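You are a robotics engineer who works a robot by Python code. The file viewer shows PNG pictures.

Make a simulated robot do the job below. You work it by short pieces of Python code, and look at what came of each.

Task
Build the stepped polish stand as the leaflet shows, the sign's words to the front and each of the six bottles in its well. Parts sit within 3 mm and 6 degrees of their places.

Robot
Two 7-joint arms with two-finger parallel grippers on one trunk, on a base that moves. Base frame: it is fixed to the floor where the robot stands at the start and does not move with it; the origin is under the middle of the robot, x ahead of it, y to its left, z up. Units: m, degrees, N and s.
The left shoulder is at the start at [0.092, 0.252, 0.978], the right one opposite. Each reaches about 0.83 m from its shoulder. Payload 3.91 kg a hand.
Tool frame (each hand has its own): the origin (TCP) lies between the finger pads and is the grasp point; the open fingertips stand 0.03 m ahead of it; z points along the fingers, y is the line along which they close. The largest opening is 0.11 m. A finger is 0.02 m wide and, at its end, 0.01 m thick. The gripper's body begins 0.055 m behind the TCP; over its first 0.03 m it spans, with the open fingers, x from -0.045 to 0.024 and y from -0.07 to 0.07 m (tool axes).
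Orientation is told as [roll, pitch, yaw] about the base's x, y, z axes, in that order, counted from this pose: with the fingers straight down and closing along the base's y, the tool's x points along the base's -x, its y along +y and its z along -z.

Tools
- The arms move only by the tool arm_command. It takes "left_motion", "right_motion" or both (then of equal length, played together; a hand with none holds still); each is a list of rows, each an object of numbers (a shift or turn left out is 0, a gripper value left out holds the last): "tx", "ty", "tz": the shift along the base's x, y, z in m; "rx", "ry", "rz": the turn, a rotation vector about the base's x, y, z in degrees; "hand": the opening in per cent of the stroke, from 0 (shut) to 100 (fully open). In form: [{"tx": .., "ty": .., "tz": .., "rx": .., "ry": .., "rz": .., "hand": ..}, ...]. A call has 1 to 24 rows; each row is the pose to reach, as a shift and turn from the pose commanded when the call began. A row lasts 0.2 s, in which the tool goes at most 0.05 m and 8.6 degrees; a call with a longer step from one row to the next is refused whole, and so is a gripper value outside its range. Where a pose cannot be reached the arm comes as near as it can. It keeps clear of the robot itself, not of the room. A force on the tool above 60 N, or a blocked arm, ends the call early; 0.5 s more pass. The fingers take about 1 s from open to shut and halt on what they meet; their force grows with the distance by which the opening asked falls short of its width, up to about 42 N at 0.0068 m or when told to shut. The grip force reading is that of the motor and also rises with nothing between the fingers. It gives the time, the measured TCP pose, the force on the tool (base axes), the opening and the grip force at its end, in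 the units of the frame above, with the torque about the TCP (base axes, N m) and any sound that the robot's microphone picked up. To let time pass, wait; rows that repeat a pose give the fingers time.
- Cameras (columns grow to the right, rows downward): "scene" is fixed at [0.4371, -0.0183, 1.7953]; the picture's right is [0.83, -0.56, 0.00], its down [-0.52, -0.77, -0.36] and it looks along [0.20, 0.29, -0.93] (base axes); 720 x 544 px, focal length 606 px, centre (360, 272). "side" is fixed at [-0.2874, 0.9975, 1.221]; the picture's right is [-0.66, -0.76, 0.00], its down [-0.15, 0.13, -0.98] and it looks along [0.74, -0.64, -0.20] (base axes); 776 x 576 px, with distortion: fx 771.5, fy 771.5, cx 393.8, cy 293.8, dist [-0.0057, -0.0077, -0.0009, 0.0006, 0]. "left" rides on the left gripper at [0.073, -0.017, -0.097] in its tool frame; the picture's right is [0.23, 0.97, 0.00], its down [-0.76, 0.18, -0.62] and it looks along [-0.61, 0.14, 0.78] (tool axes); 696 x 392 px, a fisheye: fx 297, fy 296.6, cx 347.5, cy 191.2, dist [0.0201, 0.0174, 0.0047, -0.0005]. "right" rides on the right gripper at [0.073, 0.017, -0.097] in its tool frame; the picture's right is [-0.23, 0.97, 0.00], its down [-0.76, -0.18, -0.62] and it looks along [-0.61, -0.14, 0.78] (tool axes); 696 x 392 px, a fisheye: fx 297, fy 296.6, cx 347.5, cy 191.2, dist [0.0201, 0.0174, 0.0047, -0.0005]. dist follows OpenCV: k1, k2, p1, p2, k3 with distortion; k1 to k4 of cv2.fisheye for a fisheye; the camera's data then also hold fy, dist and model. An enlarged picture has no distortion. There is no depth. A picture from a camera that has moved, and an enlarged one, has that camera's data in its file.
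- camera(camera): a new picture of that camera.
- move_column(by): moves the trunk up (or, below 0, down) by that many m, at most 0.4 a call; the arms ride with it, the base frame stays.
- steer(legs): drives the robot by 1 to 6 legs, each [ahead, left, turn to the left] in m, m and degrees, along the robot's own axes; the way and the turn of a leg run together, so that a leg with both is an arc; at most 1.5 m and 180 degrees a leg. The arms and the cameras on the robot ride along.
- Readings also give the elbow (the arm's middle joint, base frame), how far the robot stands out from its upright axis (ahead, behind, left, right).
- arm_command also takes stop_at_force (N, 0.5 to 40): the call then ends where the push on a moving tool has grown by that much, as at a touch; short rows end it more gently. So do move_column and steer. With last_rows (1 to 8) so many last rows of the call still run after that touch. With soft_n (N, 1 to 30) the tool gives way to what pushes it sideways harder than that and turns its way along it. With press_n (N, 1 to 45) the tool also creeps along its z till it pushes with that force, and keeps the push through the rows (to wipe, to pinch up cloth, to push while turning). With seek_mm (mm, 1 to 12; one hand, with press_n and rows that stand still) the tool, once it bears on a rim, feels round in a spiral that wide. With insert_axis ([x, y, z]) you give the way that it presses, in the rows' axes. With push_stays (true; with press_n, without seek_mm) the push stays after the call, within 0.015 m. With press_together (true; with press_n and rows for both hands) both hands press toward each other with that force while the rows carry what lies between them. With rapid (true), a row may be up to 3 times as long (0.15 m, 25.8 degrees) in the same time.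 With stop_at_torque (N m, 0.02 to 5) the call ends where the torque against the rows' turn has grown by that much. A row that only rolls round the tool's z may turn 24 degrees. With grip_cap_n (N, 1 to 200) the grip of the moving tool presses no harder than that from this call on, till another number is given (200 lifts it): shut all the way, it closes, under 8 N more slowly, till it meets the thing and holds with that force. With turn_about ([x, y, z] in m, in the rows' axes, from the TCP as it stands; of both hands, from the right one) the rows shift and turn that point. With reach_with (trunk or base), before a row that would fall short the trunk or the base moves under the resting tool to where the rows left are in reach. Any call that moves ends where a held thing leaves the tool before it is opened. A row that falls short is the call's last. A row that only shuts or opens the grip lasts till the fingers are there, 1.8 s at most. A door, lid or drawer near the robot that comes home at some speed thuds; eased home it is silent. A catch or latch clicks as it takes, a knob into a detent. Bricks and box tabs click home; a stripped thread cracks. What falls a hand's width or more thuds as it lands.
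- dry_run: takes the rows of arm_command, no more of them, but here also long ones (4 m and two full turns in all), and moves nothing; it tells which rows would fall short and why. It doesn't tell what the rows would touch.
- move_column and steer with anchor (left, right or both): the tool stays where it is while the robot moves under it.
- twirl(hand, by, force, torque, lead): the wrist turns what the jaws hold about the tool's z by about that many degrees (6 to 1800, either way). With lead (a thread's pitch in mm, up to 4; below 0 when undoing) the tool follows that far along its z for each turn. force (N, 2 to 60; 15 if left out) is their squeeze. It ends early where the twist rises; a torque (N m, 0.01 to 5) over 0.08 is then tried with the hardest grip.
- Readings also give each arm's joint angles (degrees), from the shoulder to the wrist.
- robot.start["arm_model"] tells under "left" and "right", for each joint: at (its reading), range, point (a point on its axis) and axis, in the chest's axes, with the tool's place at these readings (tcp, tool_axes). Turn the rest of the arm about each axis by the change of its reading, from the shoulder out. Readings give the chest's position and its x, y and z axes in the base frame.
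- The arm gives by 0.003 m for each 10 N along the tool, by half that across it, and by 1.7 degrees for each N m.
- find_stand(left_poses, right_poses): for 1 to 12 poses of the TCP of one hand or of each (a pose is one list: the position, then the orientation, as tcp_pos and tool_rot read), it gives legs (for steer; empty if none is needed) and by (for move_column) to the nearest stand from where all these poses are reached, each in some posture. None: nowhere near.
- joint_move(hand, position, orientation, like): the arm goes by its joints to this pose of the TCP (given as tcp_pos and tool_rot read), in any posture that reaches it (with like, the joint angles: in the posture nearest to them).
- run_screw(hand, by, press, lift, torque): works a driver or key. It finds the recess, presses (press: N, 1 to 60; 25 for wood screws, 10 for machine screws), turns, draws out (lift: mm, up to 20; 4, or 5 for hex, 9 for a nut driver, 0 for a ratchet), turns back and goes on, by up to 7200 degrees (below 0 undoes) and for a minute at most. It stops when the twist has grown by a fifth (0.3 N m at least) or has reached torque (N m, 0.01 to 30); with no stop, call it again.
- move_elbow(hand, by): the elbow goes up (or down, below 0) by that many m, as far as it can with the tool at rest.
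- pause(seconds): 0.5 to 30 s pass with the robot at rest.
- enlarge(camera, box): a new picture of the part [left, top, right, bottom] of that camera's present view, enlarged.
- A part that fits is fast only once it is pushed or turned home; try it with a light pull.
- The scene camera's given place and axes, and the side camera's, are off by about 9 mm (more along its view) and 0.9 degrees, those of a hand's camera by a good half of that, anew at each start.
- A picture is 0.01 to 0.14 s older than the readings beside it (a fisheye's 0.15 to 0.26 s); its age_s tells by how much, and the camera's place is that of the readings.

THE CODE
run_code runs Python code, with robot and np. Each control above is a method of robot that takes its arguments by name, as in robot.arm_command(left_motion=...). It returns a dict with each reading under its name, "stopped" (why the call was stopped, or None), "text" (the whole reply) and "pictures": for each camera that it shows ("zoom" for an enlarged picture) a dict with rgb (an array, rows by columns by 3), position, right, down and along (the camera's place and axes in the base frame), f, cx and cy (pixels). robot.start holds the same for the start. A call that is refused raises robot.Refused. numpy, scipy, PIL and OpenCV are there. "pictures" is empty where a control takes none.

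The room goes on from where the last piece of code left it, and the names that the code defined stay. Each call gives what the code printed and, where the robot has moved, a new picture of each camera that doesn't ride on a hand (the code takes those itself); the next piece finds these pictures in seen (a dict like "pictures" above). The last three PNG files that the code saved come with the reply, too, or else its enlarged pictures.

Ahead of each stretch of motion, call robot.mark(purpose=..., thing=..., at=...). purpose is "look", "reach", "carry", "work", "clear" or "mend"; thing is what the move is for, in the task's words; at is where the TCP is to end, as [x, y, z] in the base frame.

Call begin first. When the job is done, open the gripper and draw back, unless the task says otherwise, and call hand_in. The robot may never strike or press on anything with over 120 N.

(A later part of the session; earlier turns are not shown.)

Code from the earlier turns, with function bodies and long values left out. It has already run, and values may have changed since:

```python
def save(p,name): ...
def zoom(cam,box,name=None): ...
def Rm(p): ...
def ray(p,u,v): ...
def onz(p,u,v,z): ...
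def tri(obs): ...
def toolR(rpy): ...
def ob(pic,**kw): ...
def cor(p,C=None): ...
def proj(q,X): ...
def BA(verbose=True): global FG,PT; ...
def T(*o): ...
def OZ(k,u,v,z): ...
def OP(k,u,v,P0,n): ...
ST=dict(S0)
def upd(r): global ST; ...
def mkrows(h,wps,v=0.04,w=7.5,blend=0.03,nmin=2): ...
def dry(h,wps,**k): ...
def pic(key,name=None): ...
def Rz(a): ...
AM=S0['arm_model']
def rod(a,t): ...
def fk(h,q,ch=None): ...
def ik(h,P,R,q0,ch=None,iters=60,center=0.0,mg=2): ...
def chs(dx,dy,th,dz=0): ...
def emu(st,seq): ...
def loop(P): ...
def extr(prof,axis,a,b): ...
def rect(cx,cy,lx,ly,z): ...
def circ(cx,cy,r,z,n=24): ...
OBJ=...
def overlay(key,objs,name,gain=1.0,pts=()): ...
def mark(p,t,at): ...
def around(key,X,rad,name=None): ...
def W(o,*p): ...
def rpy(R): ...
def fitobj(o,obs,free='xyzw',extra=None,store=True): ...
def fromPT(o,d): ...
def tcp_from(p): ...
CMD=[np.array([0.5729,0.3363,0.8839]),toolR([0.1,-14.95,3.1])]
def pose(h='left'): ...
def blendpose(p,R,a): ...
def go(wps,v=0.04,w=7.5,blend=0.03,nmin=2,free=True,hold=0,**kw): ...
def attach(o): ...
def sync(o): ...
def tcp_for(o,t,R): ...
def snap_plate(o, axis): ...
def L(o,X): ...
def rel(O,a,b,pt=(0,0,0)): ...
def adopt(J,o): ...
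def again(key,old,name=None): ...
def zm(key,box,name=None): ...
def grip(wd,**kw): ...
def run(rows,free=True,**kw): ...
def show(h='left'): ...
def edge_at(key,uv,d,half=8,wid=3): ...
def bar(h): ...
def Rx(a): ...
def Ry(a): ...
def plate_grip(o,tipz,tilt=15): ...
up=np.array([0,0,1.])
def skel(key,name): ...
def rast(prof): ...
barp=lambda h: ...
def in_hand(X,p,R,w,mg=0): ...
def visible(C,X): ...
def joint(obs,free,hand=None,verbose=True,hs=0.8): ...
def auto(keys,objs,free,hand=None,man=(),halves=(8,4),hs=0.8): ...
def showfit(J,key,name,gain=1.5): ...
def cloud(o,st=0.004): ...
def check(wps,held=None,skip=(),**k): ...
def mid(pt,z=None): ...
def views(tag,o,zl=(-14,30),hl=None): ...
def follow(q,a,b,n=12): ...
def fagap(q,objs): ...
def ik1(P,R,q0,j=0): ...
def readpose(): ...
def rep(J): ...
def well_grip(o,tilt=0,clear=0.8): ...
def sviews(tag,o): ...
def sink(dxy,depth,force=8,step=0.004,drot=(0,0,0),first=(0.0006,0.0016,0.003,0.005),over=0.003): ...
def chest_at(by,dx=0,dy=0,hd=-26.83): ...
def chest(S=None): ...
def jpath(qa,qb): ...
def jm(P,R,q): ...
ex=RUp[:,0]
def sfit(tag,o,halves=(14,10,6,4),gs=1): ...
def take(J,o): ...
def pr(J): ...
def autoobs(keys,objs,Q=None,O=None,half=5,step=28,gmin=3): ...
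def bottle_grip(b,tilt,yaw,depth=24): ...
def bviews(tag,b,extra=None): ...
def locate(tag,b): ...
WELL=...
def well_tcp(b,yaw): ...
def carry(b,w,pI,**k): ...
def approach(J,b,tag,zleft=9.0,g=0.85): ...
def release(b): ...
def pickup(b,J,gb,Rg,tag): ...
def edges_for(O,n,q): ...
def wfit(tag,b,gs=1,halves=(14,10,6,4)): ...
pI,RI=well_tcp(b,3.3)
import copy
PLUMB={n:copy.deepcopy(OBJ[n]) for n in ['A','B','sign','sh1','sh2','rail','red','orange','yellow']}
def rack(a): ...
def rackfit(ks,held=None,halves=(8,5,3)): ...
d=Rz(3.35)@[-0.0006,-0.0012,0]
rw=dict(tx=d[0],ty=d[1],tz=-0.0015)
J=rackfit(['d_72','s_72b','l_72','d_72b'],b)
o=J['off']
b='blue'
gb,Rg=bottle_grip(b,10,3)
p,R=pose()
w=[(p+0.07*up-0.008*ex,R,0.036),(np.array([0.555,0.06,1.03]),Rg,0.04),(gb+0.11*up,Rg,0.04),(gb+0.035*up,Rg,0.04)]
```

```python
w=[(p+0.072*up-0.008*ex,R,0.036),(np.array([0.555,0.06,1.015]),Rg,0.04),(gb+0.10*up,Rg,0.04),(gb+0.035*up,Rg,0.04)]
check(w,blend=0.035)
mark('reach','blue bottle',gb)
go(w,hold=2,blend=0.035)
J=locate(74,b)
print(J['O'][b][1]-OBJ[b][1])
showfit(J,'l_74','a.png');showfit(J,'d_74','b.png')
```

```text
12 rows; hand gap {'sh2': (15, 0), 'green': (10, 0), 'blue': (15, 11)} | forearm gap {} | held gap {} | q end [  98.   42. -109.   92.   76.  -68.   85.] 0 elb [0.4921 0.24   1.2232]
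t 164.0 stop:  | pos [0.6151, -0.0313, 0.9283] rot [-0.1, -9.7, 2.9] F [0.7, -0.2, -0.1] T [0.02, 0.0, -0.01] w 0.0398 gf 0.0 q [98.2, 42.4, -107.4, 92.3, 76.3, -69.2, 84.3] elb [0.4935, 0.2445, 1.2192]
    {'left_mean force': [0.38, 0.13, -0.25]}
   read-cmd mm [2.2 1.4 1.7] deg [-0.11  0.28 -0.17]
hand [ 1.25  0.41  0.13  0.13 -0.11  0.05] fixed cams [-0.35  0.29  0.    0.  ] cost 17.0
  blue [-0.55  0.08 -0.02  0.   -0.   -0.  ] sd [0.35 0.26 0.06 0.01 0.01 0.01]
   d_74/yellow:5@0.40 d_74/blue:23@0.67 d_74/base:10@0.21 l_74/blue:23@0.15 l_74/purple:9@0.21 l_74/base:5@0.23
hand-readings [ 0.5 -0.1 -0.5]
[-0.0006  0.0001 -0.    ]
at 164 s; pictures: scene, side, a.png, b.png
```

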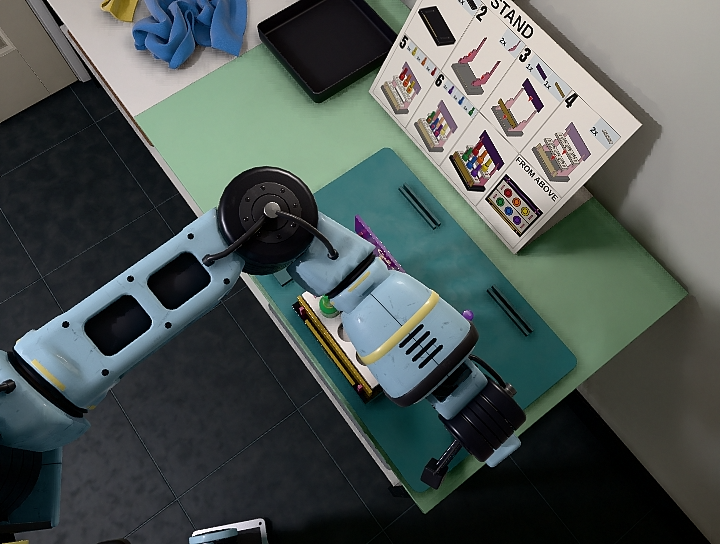

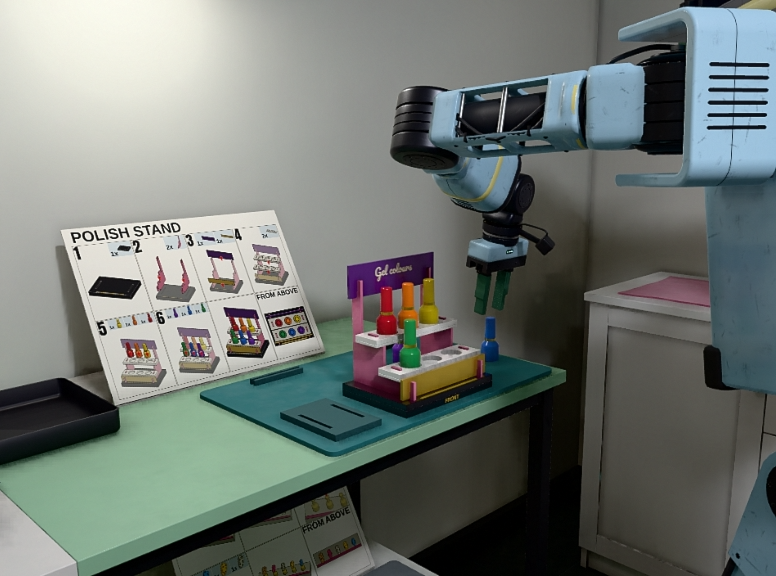

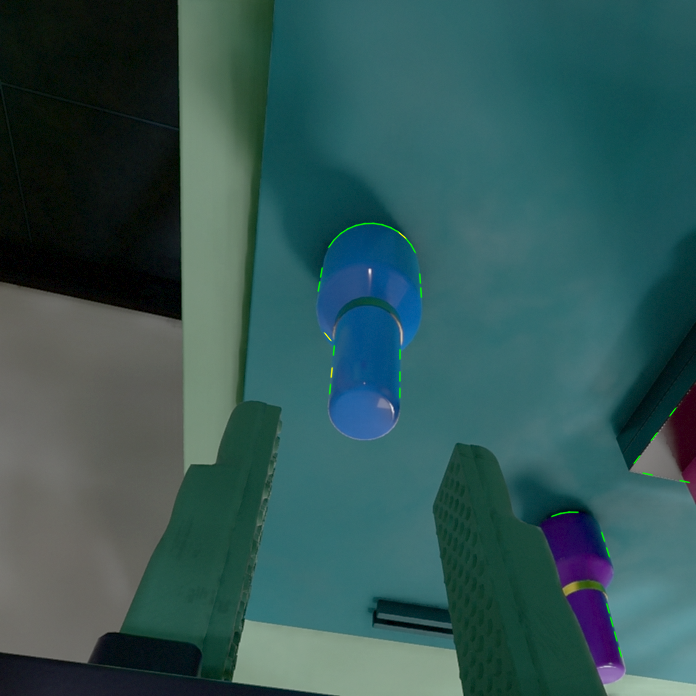

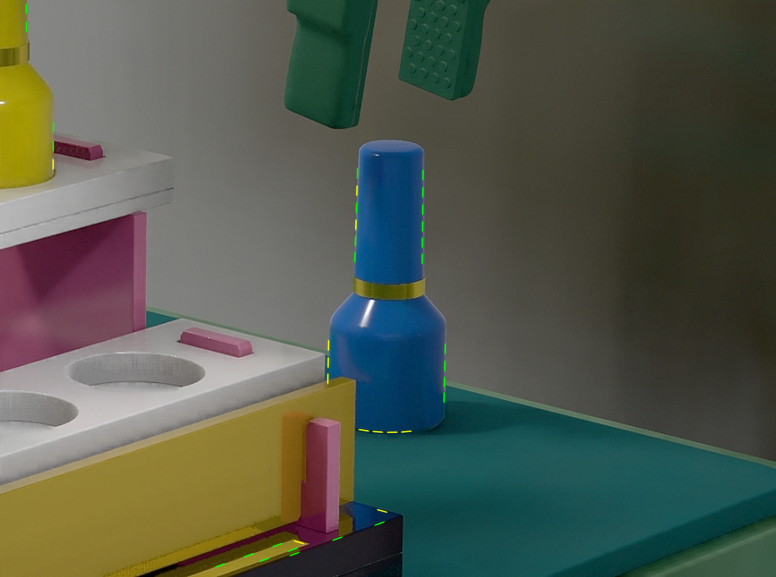

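```python
OBJ[b]=J['O'][b];gb,Rg=bottle_grip(b,10,3)
J=pickup(b,J,gb,Rg,75)
pI,RI=well_tcp(b,3.3)
p,R=pose()
w=[(p+0.06*up,R),(np.array([0.538,0.04,pI[2]+0.045]),RI),(pI+0.045*up-0.008*ex,RI),(pI+0.014*up,RI)]
print(pI)
check(w,held=b,blend=0.03,v=0.033);dry('left',w)
showfit(J,'l_75','a.png')
```

```text
t 165.2 stop:  | pos [0.6115, -0.0319, 0.8917] rot [0.0, -9.7, 2.9] F [-0.7, -0.6, 0.8] T [0.0, 0.02, -0.03] w 0.03 gf 0.0 q [94.5, 40.6, -109.3, 89.6, 74.1, -65.2, 85.2] elb [0.4917, 0.2357, 1.2033]
   read-cmd mm [-0.8  0.7 -0. ] deg [ 0.01  0.29 -0.13]
t 166.5 stop:  | pos [0.6115, -0.0319, 0.8917] rot [0.0, -9.7, 2.9] F [0.0, 1.0, 0.3] T [-0.01, 0.01, 0.01] w 0.0177 gf 16.4 q [94.5, 40.6, -109.3, 89.7, 74.1, -65.2, 85.2] elb [0.4917, 0.2357, 1.2033]
    {'left_mean force': [-0.23, 0.1, -0.1]}
hand [-0.1   1.32 -0.46  0.06 -0.03  0.03] fixed cams [-0.38  0.32 -0.    0.  ] cost 12.5
  blue [-0.41  1.62 -0.02 -0.11 -0.24 -0.  ] sd [0.46 0.53 0.06 0.26 0.33 0.01]
   d_75/yellow:5@0.45 d_75/blue:17@0.73 d_75/base:10@0.40 l_75/blue:20@0.20 l_75/purple:8@0.35 l_75/base:3@0.49
in hand [ 0.0108 -0.0004  0.0818] [0.7  9.69 3.03]
[0.5455 0.1796 0.9438]
12 rows; hand gap {'green': (20, 10), 'orange': (20, 11)} | forearm gap {} | held gap {'sh2': (11, 11), 'green': (15, 10), 'sh1': (7, 11), 'rail': (17, 11), 'orange': (18, 11)} | q end [ 105.   82. -113.  122.   70.  -71.   75.] 0 elb [0.3779 0.4382 1.2386]
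every row is in reach
at 167 s; pictures: scene, side, a.png
```

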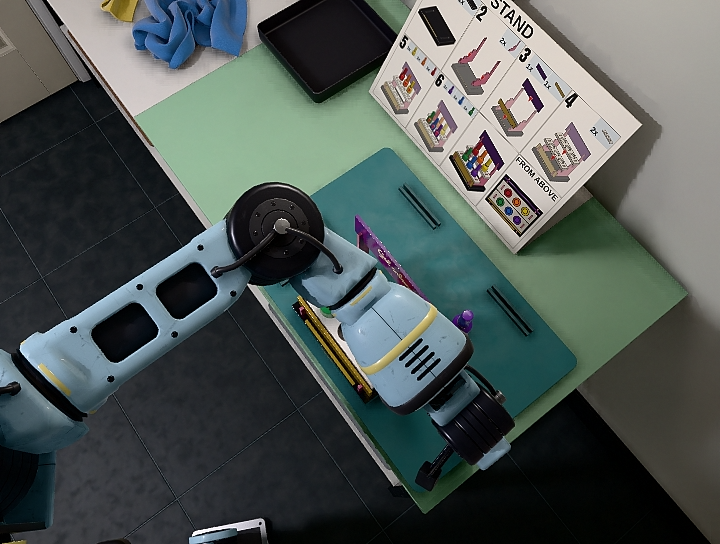

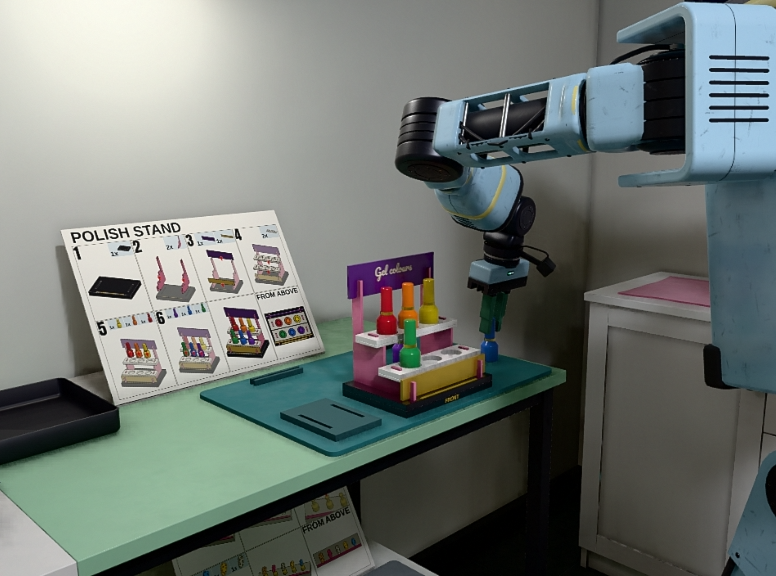

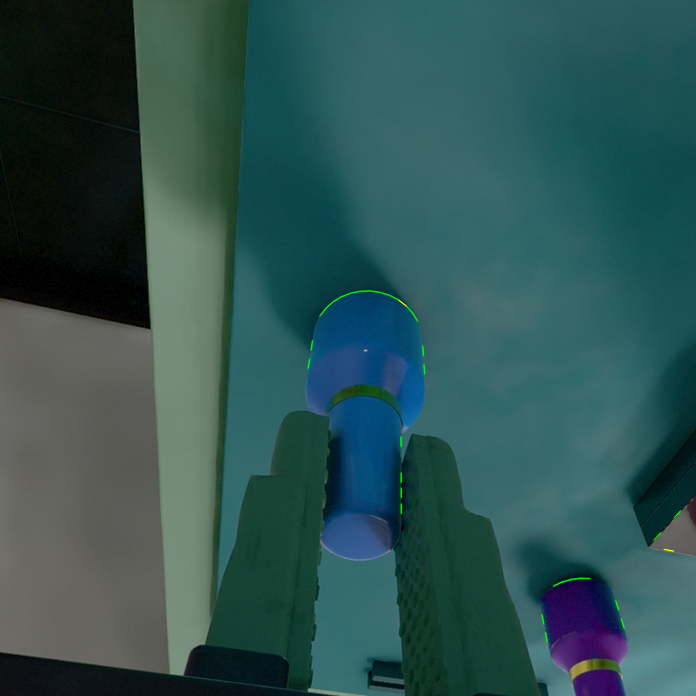

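```python
w=[(p+0.06*up,R),(np.array([0.538,0.04,pI[2]+0.048]),RI),(pI+0.052*up-0.006*ex,RI),(pI+0.015*up,RI)]
mark('carry','blue bottle',pI)
go(w,hold=3,blend=0.025,v=0.033);cmd0=CMD[0].copy();CMD[0]=readpose()[0];sync(b)
J=wfit(76,b)
print('fit - tracked cmd',(J['p']-cmd0)*1000)
```

```text
t 169.6 stop:  | pos [0.5438, 0.1791, 0.9607] rot [-0.1, -9.7, 3.4] F [0.1, 0.1, -1.3] T [-0.04, 0.01, -0.05] w 0.0176 gf 16.0 q [103.1, 82.5, -110.5, 122.5, 70.1, -71.3, 74.6] elb [0.3772, 0.4384, 1.2361]
    {'left_mean force': [0.09, 0.25, -0.93]}
   read-cmd mm [-1.9 -0.8  1.3] deg [-0.27 -0.04  0.02]
hand [ 1.41  0.52  0.19 -0.06 -0.09 -0.02] fixed cams [-0.19  0.01 -0.33  0.27] cost 91.2
  blue [-0.06 -0.06  0.   -0.01 -0.01 -0.  ] sd [0.23 0.18 0.2  0.17 0.24 0.01]
  sh1 [-0.08  0.12 -0.02 -0.    0.01 -0.06] sd [0.11 0.12 0.11 0.06 0.09 0.09]
  sh2 [-0.05  0.3   0.04  0.01 -0.01  0.05] sd [0.14 0.15 0.12 0.07 0.1  0.12]
   d_76/blue:11@0.19 d_76/sh1:69@0.28 d_76/sh2:40@0.45 d_76/A:39@0.46 d_76/B:25@0.45 d_76/base:33@0.30 s_76/sh1:12@0.42 s_76/sh2:21@0.26 s_76/B:3@1.30 s_76/base:10@0.49 l_76/blue:5@0.31 l_76/sh1:97@0.36 l_76/sh2:32@0.21 l_76/A:21@0.53 l_76/B:34@0.65 l_76/base:44@0.51
offset to well [-0.28 -0.63 16.47] tilt [0.03 0.15]
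fit - tracked cmd [ 0.0894 -0.0237  1.0683]
at 170 s; pictures: scene, side, a.png, b.png, c.png
```

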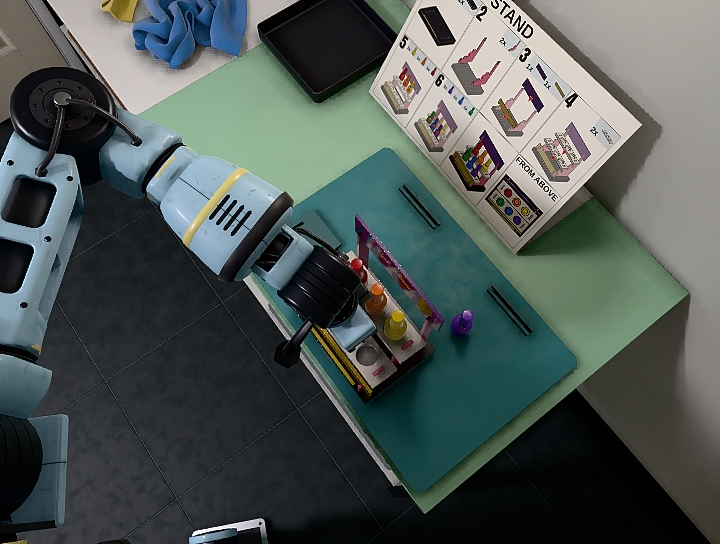

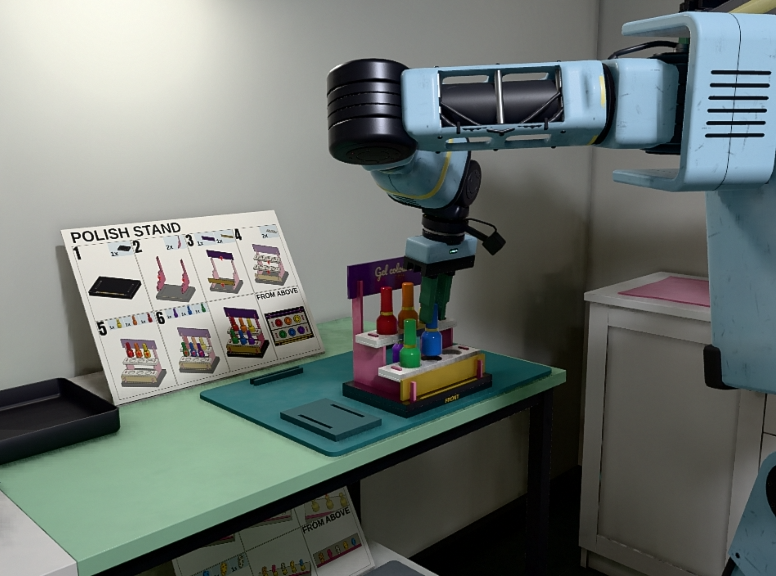

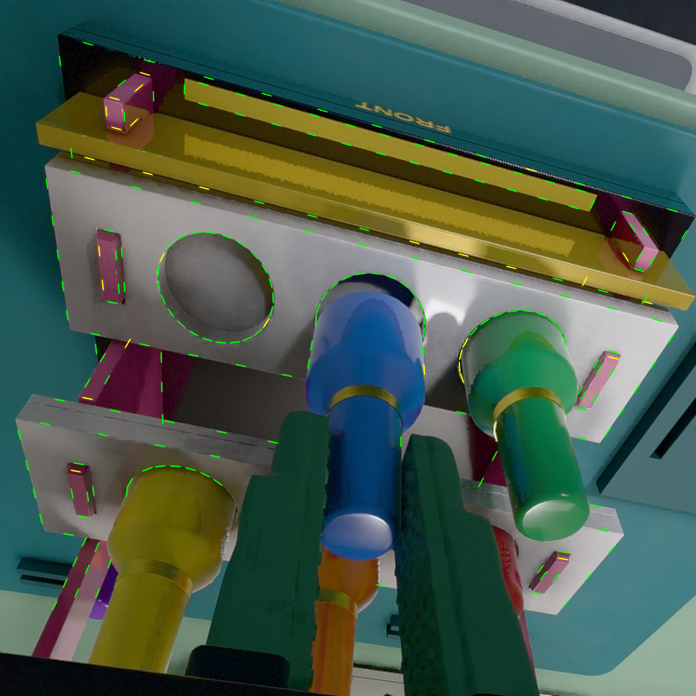

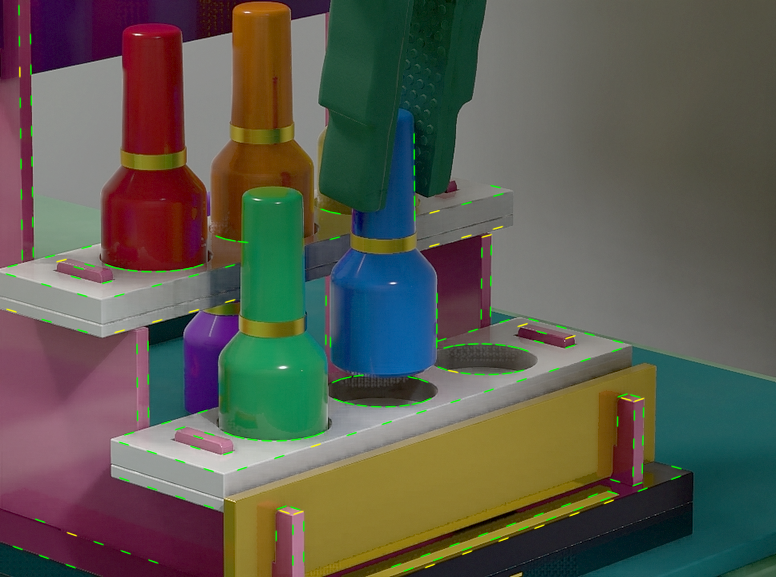

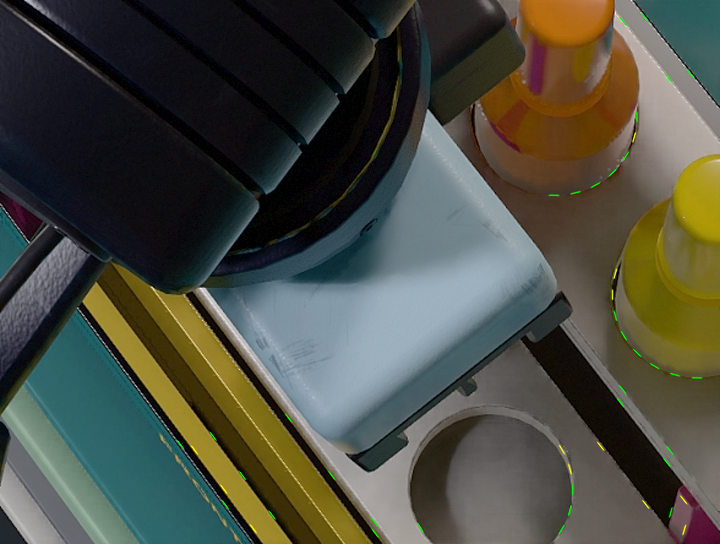

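```python
J=approach(J,b,77,zleft=9.5,g=0.2)
```

```text
in hand [ 0.0108 -0.0005  0.0818] [0.71 9.68 3.03]
t 170.7 stop:  | pos [0.5441, 0.1794, 0.9534] rot [0.0, -9.7, 3.4] F [-0.3, 0.4, -0.5] T [-0.01, 0.03, -0.01] w 0.0176 gf 15.6 q [102.0, 81.9, -110.9, 121.9, 69.2, -70.1, 75.1] elb [0.3811, 0.4373, 1.2314]
    {'left_mean force': [-0.04, 0.34, -0.55]}
   read-cmd mm [-0.9 -1.2 -0.8] deg [-0.04  0.08 -0.  ]
hand [ 0.45 -0.67 -0.68  0.04 -0.01 -0.03] fixed cams [-0.18  0.04 -0.27  0.24] cost 85.7
  blue [ 0.    0.02  0.    0.01 -0.01 -0.  ] sd [0.13 0.12 0.1  0.09 0.14 0.  ]
  sh1 [-0.03  0.04  0.01 -0.    0.02 -0.02] sd [0.11 0.11 0.1  0.05 0.09 0.09]
  sh2 [-0.1   0.29  0.06  0.02 -0.02  0.06] sd [0.15 0.14 0.13 0.07 0.1  0.12]
   d_77/blue:13@0.11 d_77/sh1:64@0.22 d_77/sh2:38@0.52 d_77/A:39@0.47 d_77/B:25@0.42 d_77/base:33@0.26 s_77/sh1:10@0.51 s_77/sh2:20@0.32 s_77/B:3@1.15 s_77/base:7@0.60 l_77/blue:4@0.03 l_77/sh1:95@0.35 l_77/sh2:34@0.27 l_77/A:18@0.56 l_77/B:33@0.63 l_77/base:43@0.53
offset to well [-0.09 -1.51  8.57] tilt [0.01 0.11]
at 171 s; pictures: scene, side, a.png, b.png, c.png
```

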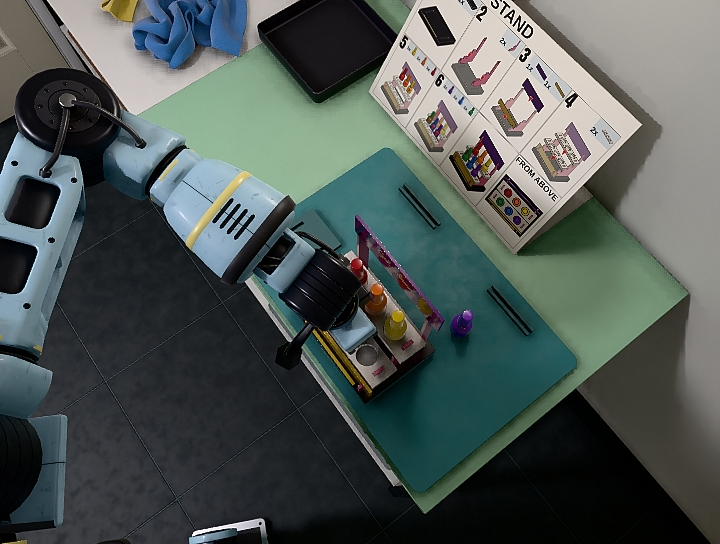

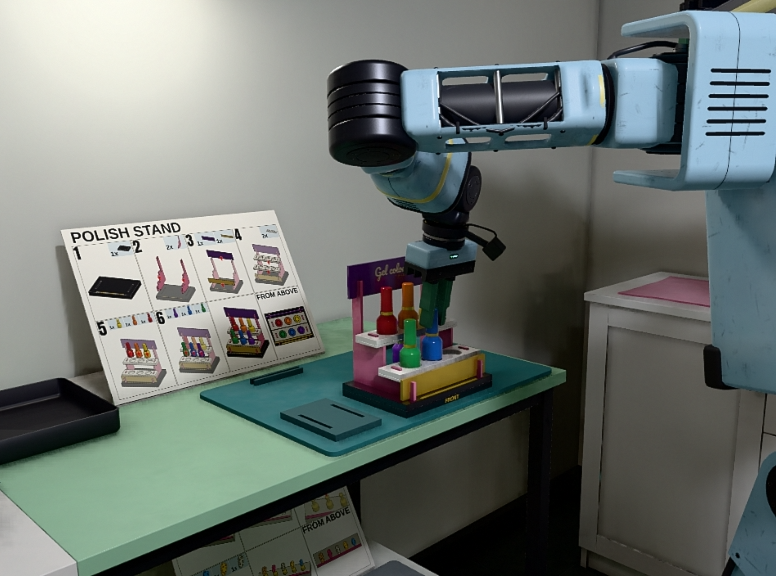

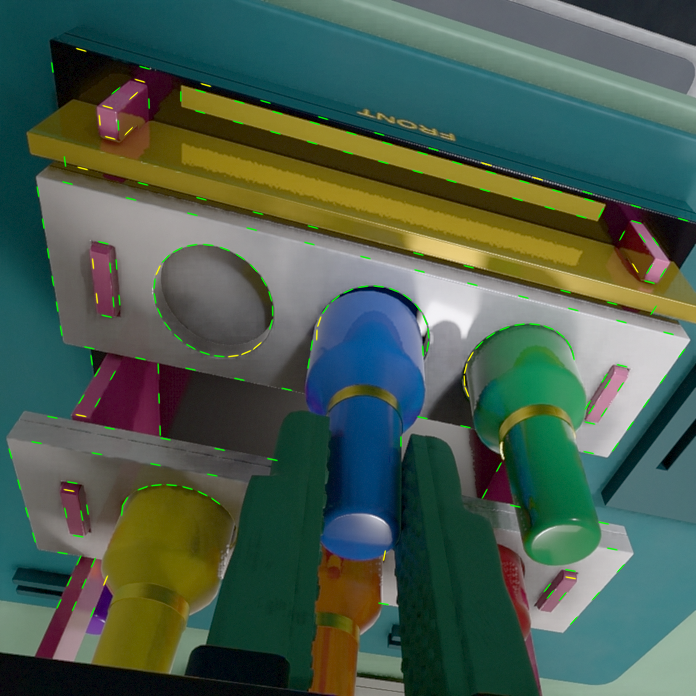

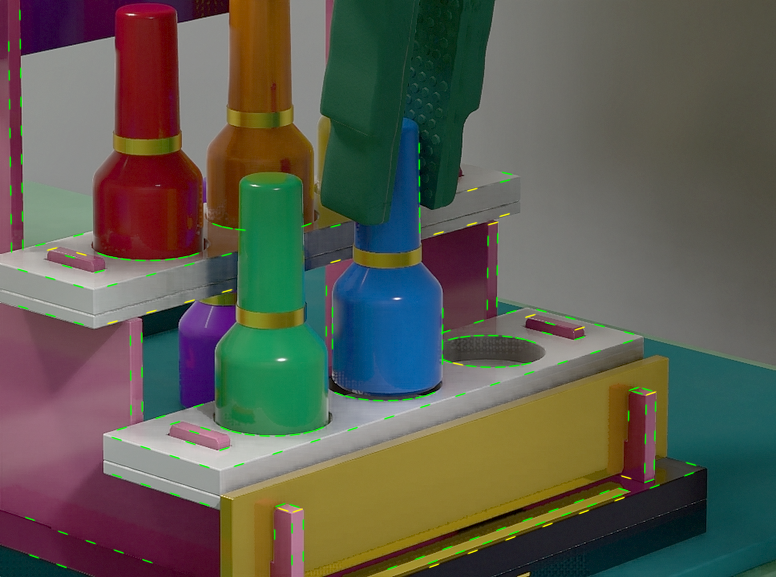

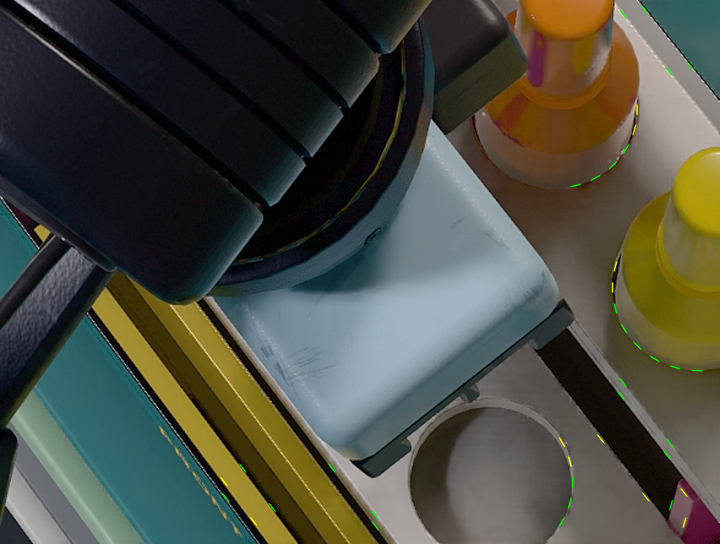

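```python
CMD[0],CMD[1]=J['p'].copy(),J['R'].copy()
r=sink((0.0,0.85),J['off'][2]/1000,force=3,step=0.003,first=(0.0003,0.001,0.0025,0.0045),over=0.002)
again('d_78','d_77')
again('d_78b','d_72b');overlay('d_78b',['A','B','sign','sh1','sh2','base'],'a.png',1.6);overlay('d_78',[],'b.png',1.3)
```

```text
t 172.7 stop: stopped in row 7 (left hand): the force on the tool changed by as much as was asked; the c | pos [0.5445, 0.1793, 0.9441] rot [0.0, -9.7, 3.4] F [0.5, 0.0, -0.4] T [0.01, -0.01, 0.02] w 0.0176 gf 16.3 q [100.9, 81.4, -111.1, 121.2, 68.4, -68.9, 75.3] elb [0.379, 0.4329, 1.2344]
   read-cmd mm [ 0.1 -0.6  2.7] deg [-0.1   0.02  0.04]
sank 7.9 of 8.57
at 173 s; pictures: scene, side, a.png, b.png
```

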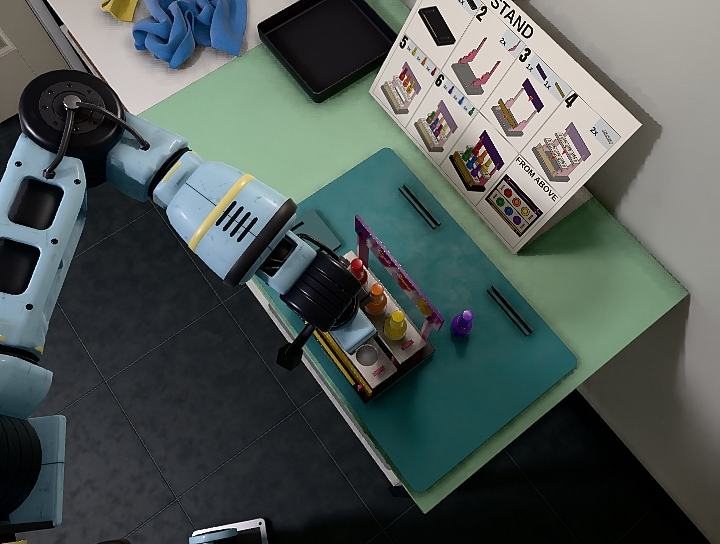

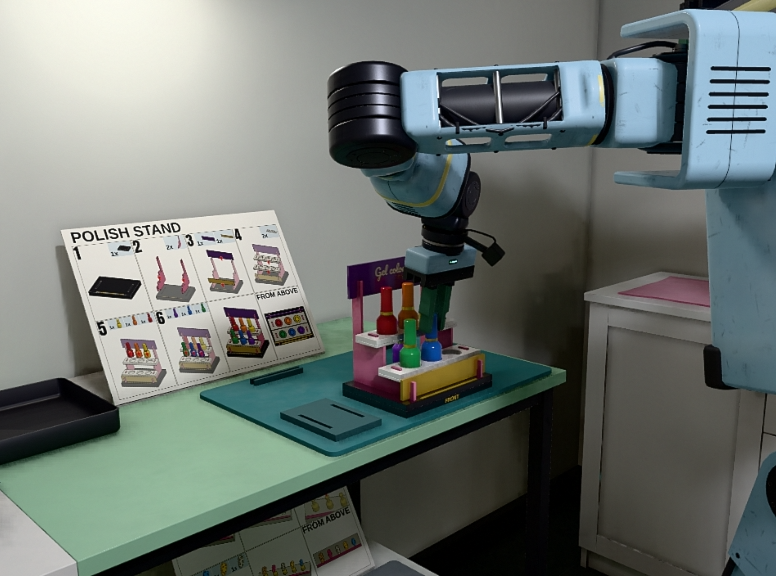

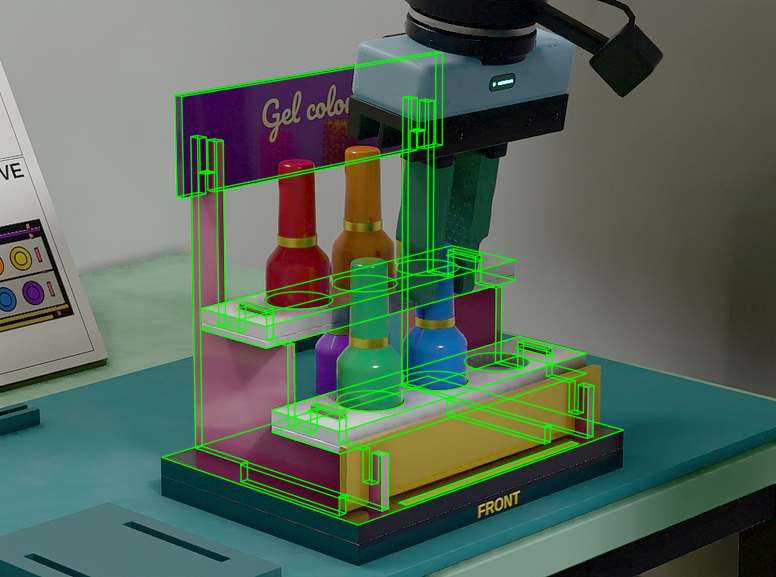

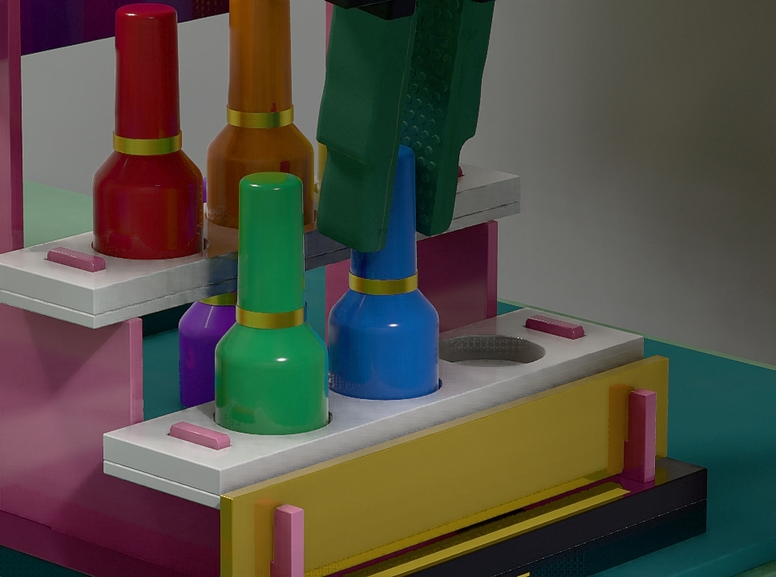

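```python
print([ (j['range']) for j in robot.start['arm_model']['left']['joints']] if 'joints' in robot.start['arm_model']['left'] else robot.start['arm_model']['left'].keys())
OBJ['blue']=('bottle',W('sh1',(0,0,3.0))[0],np.eye(3))
CLs=np.concatenate([cloud(n) for n in ['sign','A','B','sh2','sh1','red','orange','yellow','green','blue']])
def hgap(p,R,w,X=CLs):
    for mg in (0,2,4,6,8,10,12,15,18,21,25,30,40):
        if in_hand(X,p,R,w,mg).any(): return mg
    return 50
q0=np.array([97,40,-109,70,85,-64,60.])
for tilt in (-10,-5,0,5,10):
    for yaw in (15,25,35,45,55,65):
        g,Rt=bottle_grip('purple',tilt,yaw)
        gaps=[hgap(g+h*up,Rt,0.036) for h in (0,0.02,0.04,0.06)]
        q,e=ik('left',g,Rt,q0,iters=40,mg=0)
        print(tilt,yaw,gaps,np.round(q),round(e*1000,1),fagap(q,['sign']))
```

```text
dict_keys(['at', 'range', 'point', 'axis', 'slides', 'tcp', 'tool_axes'])
-10 15 [15, 15, 15, 40] [  90.   40. -104.   47.  106.  -76.   45.] 0.0 40
-10 25 [25, 25, 25, 30] [  90.   42. -104.   48.  107.  -74.   55.] 0.1 39
-10 35 [25, 21, 25, 21] [  90.   43. -103.   50.  107.  -73.   65.] 0.1 38
-10 45 [15, 15, 18, 15] [  90.   45. -102.   52.  107.  -71.   76.] 0.0 37
-10 55 [12, 10, 12, 10] [  90.   46. -102.   55.  106.  -69.   87.] 0.0 36
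-10 65 [4, 4, 4, 6] [  90.   48. -102.   57.  105.  -67.   98.] 0.0 36
-5 15 [15, 15, 15, 30] [  92.   44. -106.   55.  101.  -71.   52.] 0.0 39
-5 25 [25, 25, 25, 25] [  91.   44. -105.   56.  101.  -70.   61.] 0.0 39
-5 35 [18, 18, 18, 18] [  91.   45. -105.   57.  101.  -69.   72.] 0.0 39
-5 45 [12, 10, 12, 12] [  91.   46. -104.   58.  101.  -69.   82.] 0.0 38
-5 55 [8, 6, 8, 8] [  91.   46. -104.   59.  101.  -68.   92.] 0.0 38
-5 65 [0, 0, 0, 6] [  91.   47. -104.   60.  100.  -67.  103.] 0.0 38
0 15 [15, 15, 15, 25] [  93.   46. -107.   62.   96.  -67.   58.] 0.0 39
0 25 [18, 21, 21, 21] [  93.   46. -107.   62.   95.  -67.   68.] 0.0 39
0 35 [12, 12, 15, 15] [  93.   46. -107.   62.   95.  -67.   78.] 0.0 39
0 45 [8, 8, 8, 8] [  93.   46. -106.   62.   95.  -67.   88.] 0.0 39
0 55 [2, 4, 4, 4] [  93.   46. -106.   62.   95.  -67.   98.] 0.0 39
0 65 [0, 0, 0, 2] [  92.   46. -106.   62.   95.  -67.  108.] 0.0 39
5 15 [6, 10, 12, 15] [  94.   48. -109.   68.   89.  -64.   64.] 0.0 27
5 25 [8, 12, 12, 15] [  94.   47. -109.   68.   89.  -64.   74.] 0.0 28
5 35 [8, 8, 6, 8] [  94.   47. -109.   67.   89.  -65.   84.] 0.0 29
5 45 [2, 4, 4, 4] [  94.   46. -109.   66.   90.  -66.   94.] 0.0 30
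5 55 [0, 0, 0, 0] [  94.   46. -108.   65.   90.  -67.  103.] 0.0 32
5 65 [0, 0, 0, 0] [  94.   45. -108.   64.   91.  -68.  113.] 0.0 34
10 15 [0, 0, 6, 15] [  95.   49. -111.   74.   83.  -61.   71.] 0.0 15
10 25 [0, 0, 6, 10] [  95.   48. -111.   73.   83.  -63.   81.] 0.0 17
10 35 [0, 4, 0, 4] [  95.   47. -111.   71.   83.  -64.   91.] 0.0 19
10 45 [0, 0, 0, 0] [  95.   46. -111.   70.   84.  -66.  100.] 0.0 23
10 55 [0, 0, 0, 0] [  95.   45. -110.   68.   85.  -68.  109.] 0.0 26
10 65 [0, 0, 0, 0] [  94.   44. -110.   65.   86.  -70.  117.] 0.0 31
at 173 s; pictures: none, as the robot has not moved
```

```python
gb,Rg=bottle_grip('purple',-5,23)
p,R=pose()
w=[(p+0.15*up-0.004*ex,R,0.036),(np.array([gb[0]+0.004,gb[1]-0.004,1.095]),Rg,0.038),(gb+0.035*up,Rg,0.038)]
check(w,blend=0.04);dry('left',w+[(gb,Rg)])
# placing pose
t=W('sh1',(0,WELL['purple'][1],3.5))[0]
for yaw in (3.3,10,15,23):
    Rz_=Rz(yaw-23);pp=t+Rz_@(gb-OBJ['purple'][1]);RR=Rz_@Rg
    q,e=ik('left',pp,RR,ST['left_joint angles'],iters=40,mg=0)
    print(yaw,{n:hgap(pp,RR,0.034,cloud(n)) for n in ['sign','B','sh2','orange','yellow','blue']},np.round(q),round(e*1000,1),fagap(q,['sign']))
print(AM['left']['range'])
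```

```text
14 rows; hand gap {'sh2': (15, 0), 'green': (20, 0), 'blue': (2, 0), 'purple': (15, 13)} | forearm gap {} | held gap {} | q end [  94.   47. -102.   60.   99.  -75.   62.] 0 elb [0.4846 0.2684 1.2069]
every row is in reach
3.3 {'sign': 30, 'B': 18, 'sh2': 18, 'orange': 15, 'yellow': 15, 'blue': 10} [ 101.   70. -110.  108.   88.  -73.   68.] 0.0 78
10 {'sign': 30, 'B': 15, 'sh2': 15, 'orange': 18, 'yellow': 15, 'blue': 10} [ 101.   70. -109.  109.   89.  -73.   75.] 0.0 78
15 {'sign': 25, 'B': 15, 'sh2': 12, 'orange': 25, 'yellow': 15, 'blue': 10} [ 101.   70. -109.  109.   89.  -72.   80.] 0.0 78
23 {'sign': 25, 'B': 15, 'sh2': 8, 'orange': 30, 'yellow': 15, 'blue': 8} [ 101.   71. -109.  109.   88.  -72.   87.] 0.0 78
[[-66.0, 170.0], [-23.0, 147.0], [-147.0, 147.0], [2.0, 144.0], [-164.0, 164.0], [-115.0, 115.0], [-172.0, 172.0]]
at 173 s; pictures: scene, side
```

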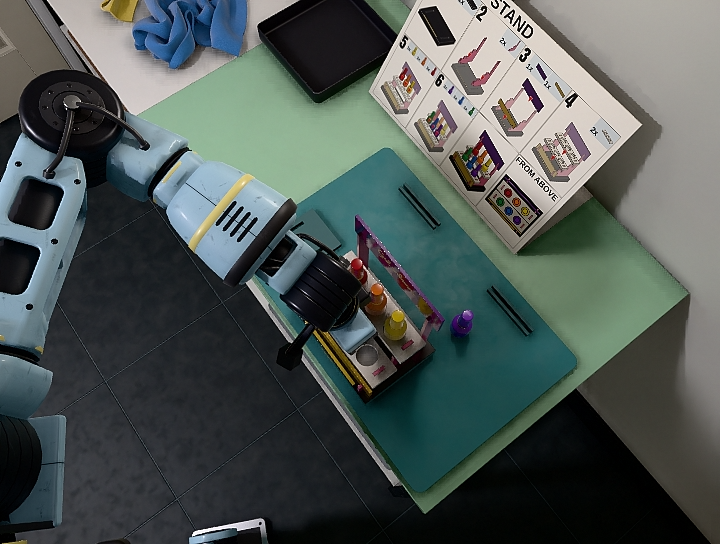

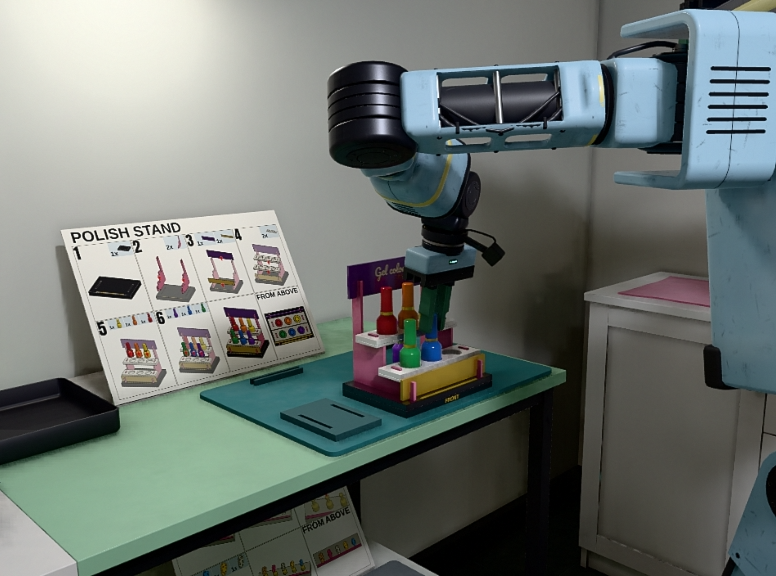

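```python
release('blue')
b='purple'
p,R=pose()
w=[(p+0.15*up-0.004*ex,R,0.036),(np.array([gb[0]+0.006,gb[1]-0.006,1.10]),Rg,0.038),(gb+0.038*up,Rg,0.038)]
mark('reach','purple bottle',gb)
go(w,hold=2,blend=0.04,v=0.036)
J=locate(79,b)
print(J['O'][b][1]-OBJ[b][1],fagap(ST['left_joint angles'],['sign']))
showfit(J,'l_79','a.png')
zm('d_79c',[320,150,520,300],'b.png')
zm('s_79c',[370,240,530,400],'c.png')
```

```text
t 173.2 stop:  | pos [0.5445, 0.1794, 0.944] rot [0.0, -9.7, 3.4] F [0.2, 0.1, 1.1] T [-0.02, 0.01, -0.04] w 0.0337 gf 0.1 q [100.9, 81.4, -111.1, 121.2, 68.4, -68.9, 75.3] elb [0.379, 0.4329, 1.2344]
    {'left_mean force': [-0.17, -0.12, -0.17]}
t 176.9 stop:  | pos [0.7141, 0.0961, 0.9302] rot [0.0, 5.3, 23.2] F [-0.2, 0.4, -0.1] T [-0.01, -0.02, 0.0] w 0.0367 gf 0.0 q [93.1, 46.8, -100.0, 59.6, 98.1, -75.8, 61.5] elb [0.4843, 0.2694, 1.2031]
    {'left_mean force': [0.21, -0.1, -0.14]}
   read-cmd mm [ 0.9 -1.4 -0.4] deg [-0.15  0.22  0.07]
hand [-0.04  1.36 -3.41  0.05 -0.13  0.12] fixed cams [-0.42  0.07 -0.15 -0.08] cost 43.7
  purple [-0.49 -0.14  0.   -0.    0.    0.  ] sd [0.25 0.2  0.05 0.01 0.01 0.01]
   d_79/red:16@0.59 d_79/orange:10@1.67 d_79/yellow:7@0.53 d_79/green:23@0.56 d_79/blue:23@0.46 d_79/purple:4@0.80 d_79/base:3@0.33 s_79/purple:11@0.18 s_79/base:4@0.53 l_79/purple:21@0.15 l_79/base:14@0.81
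hand-readings [-0.4  1.9 -3.3]
[-0.0005 -0.0001  0.    ] 69
at 177 s; pictures: scene, side, a.png, b.png, c.png
```

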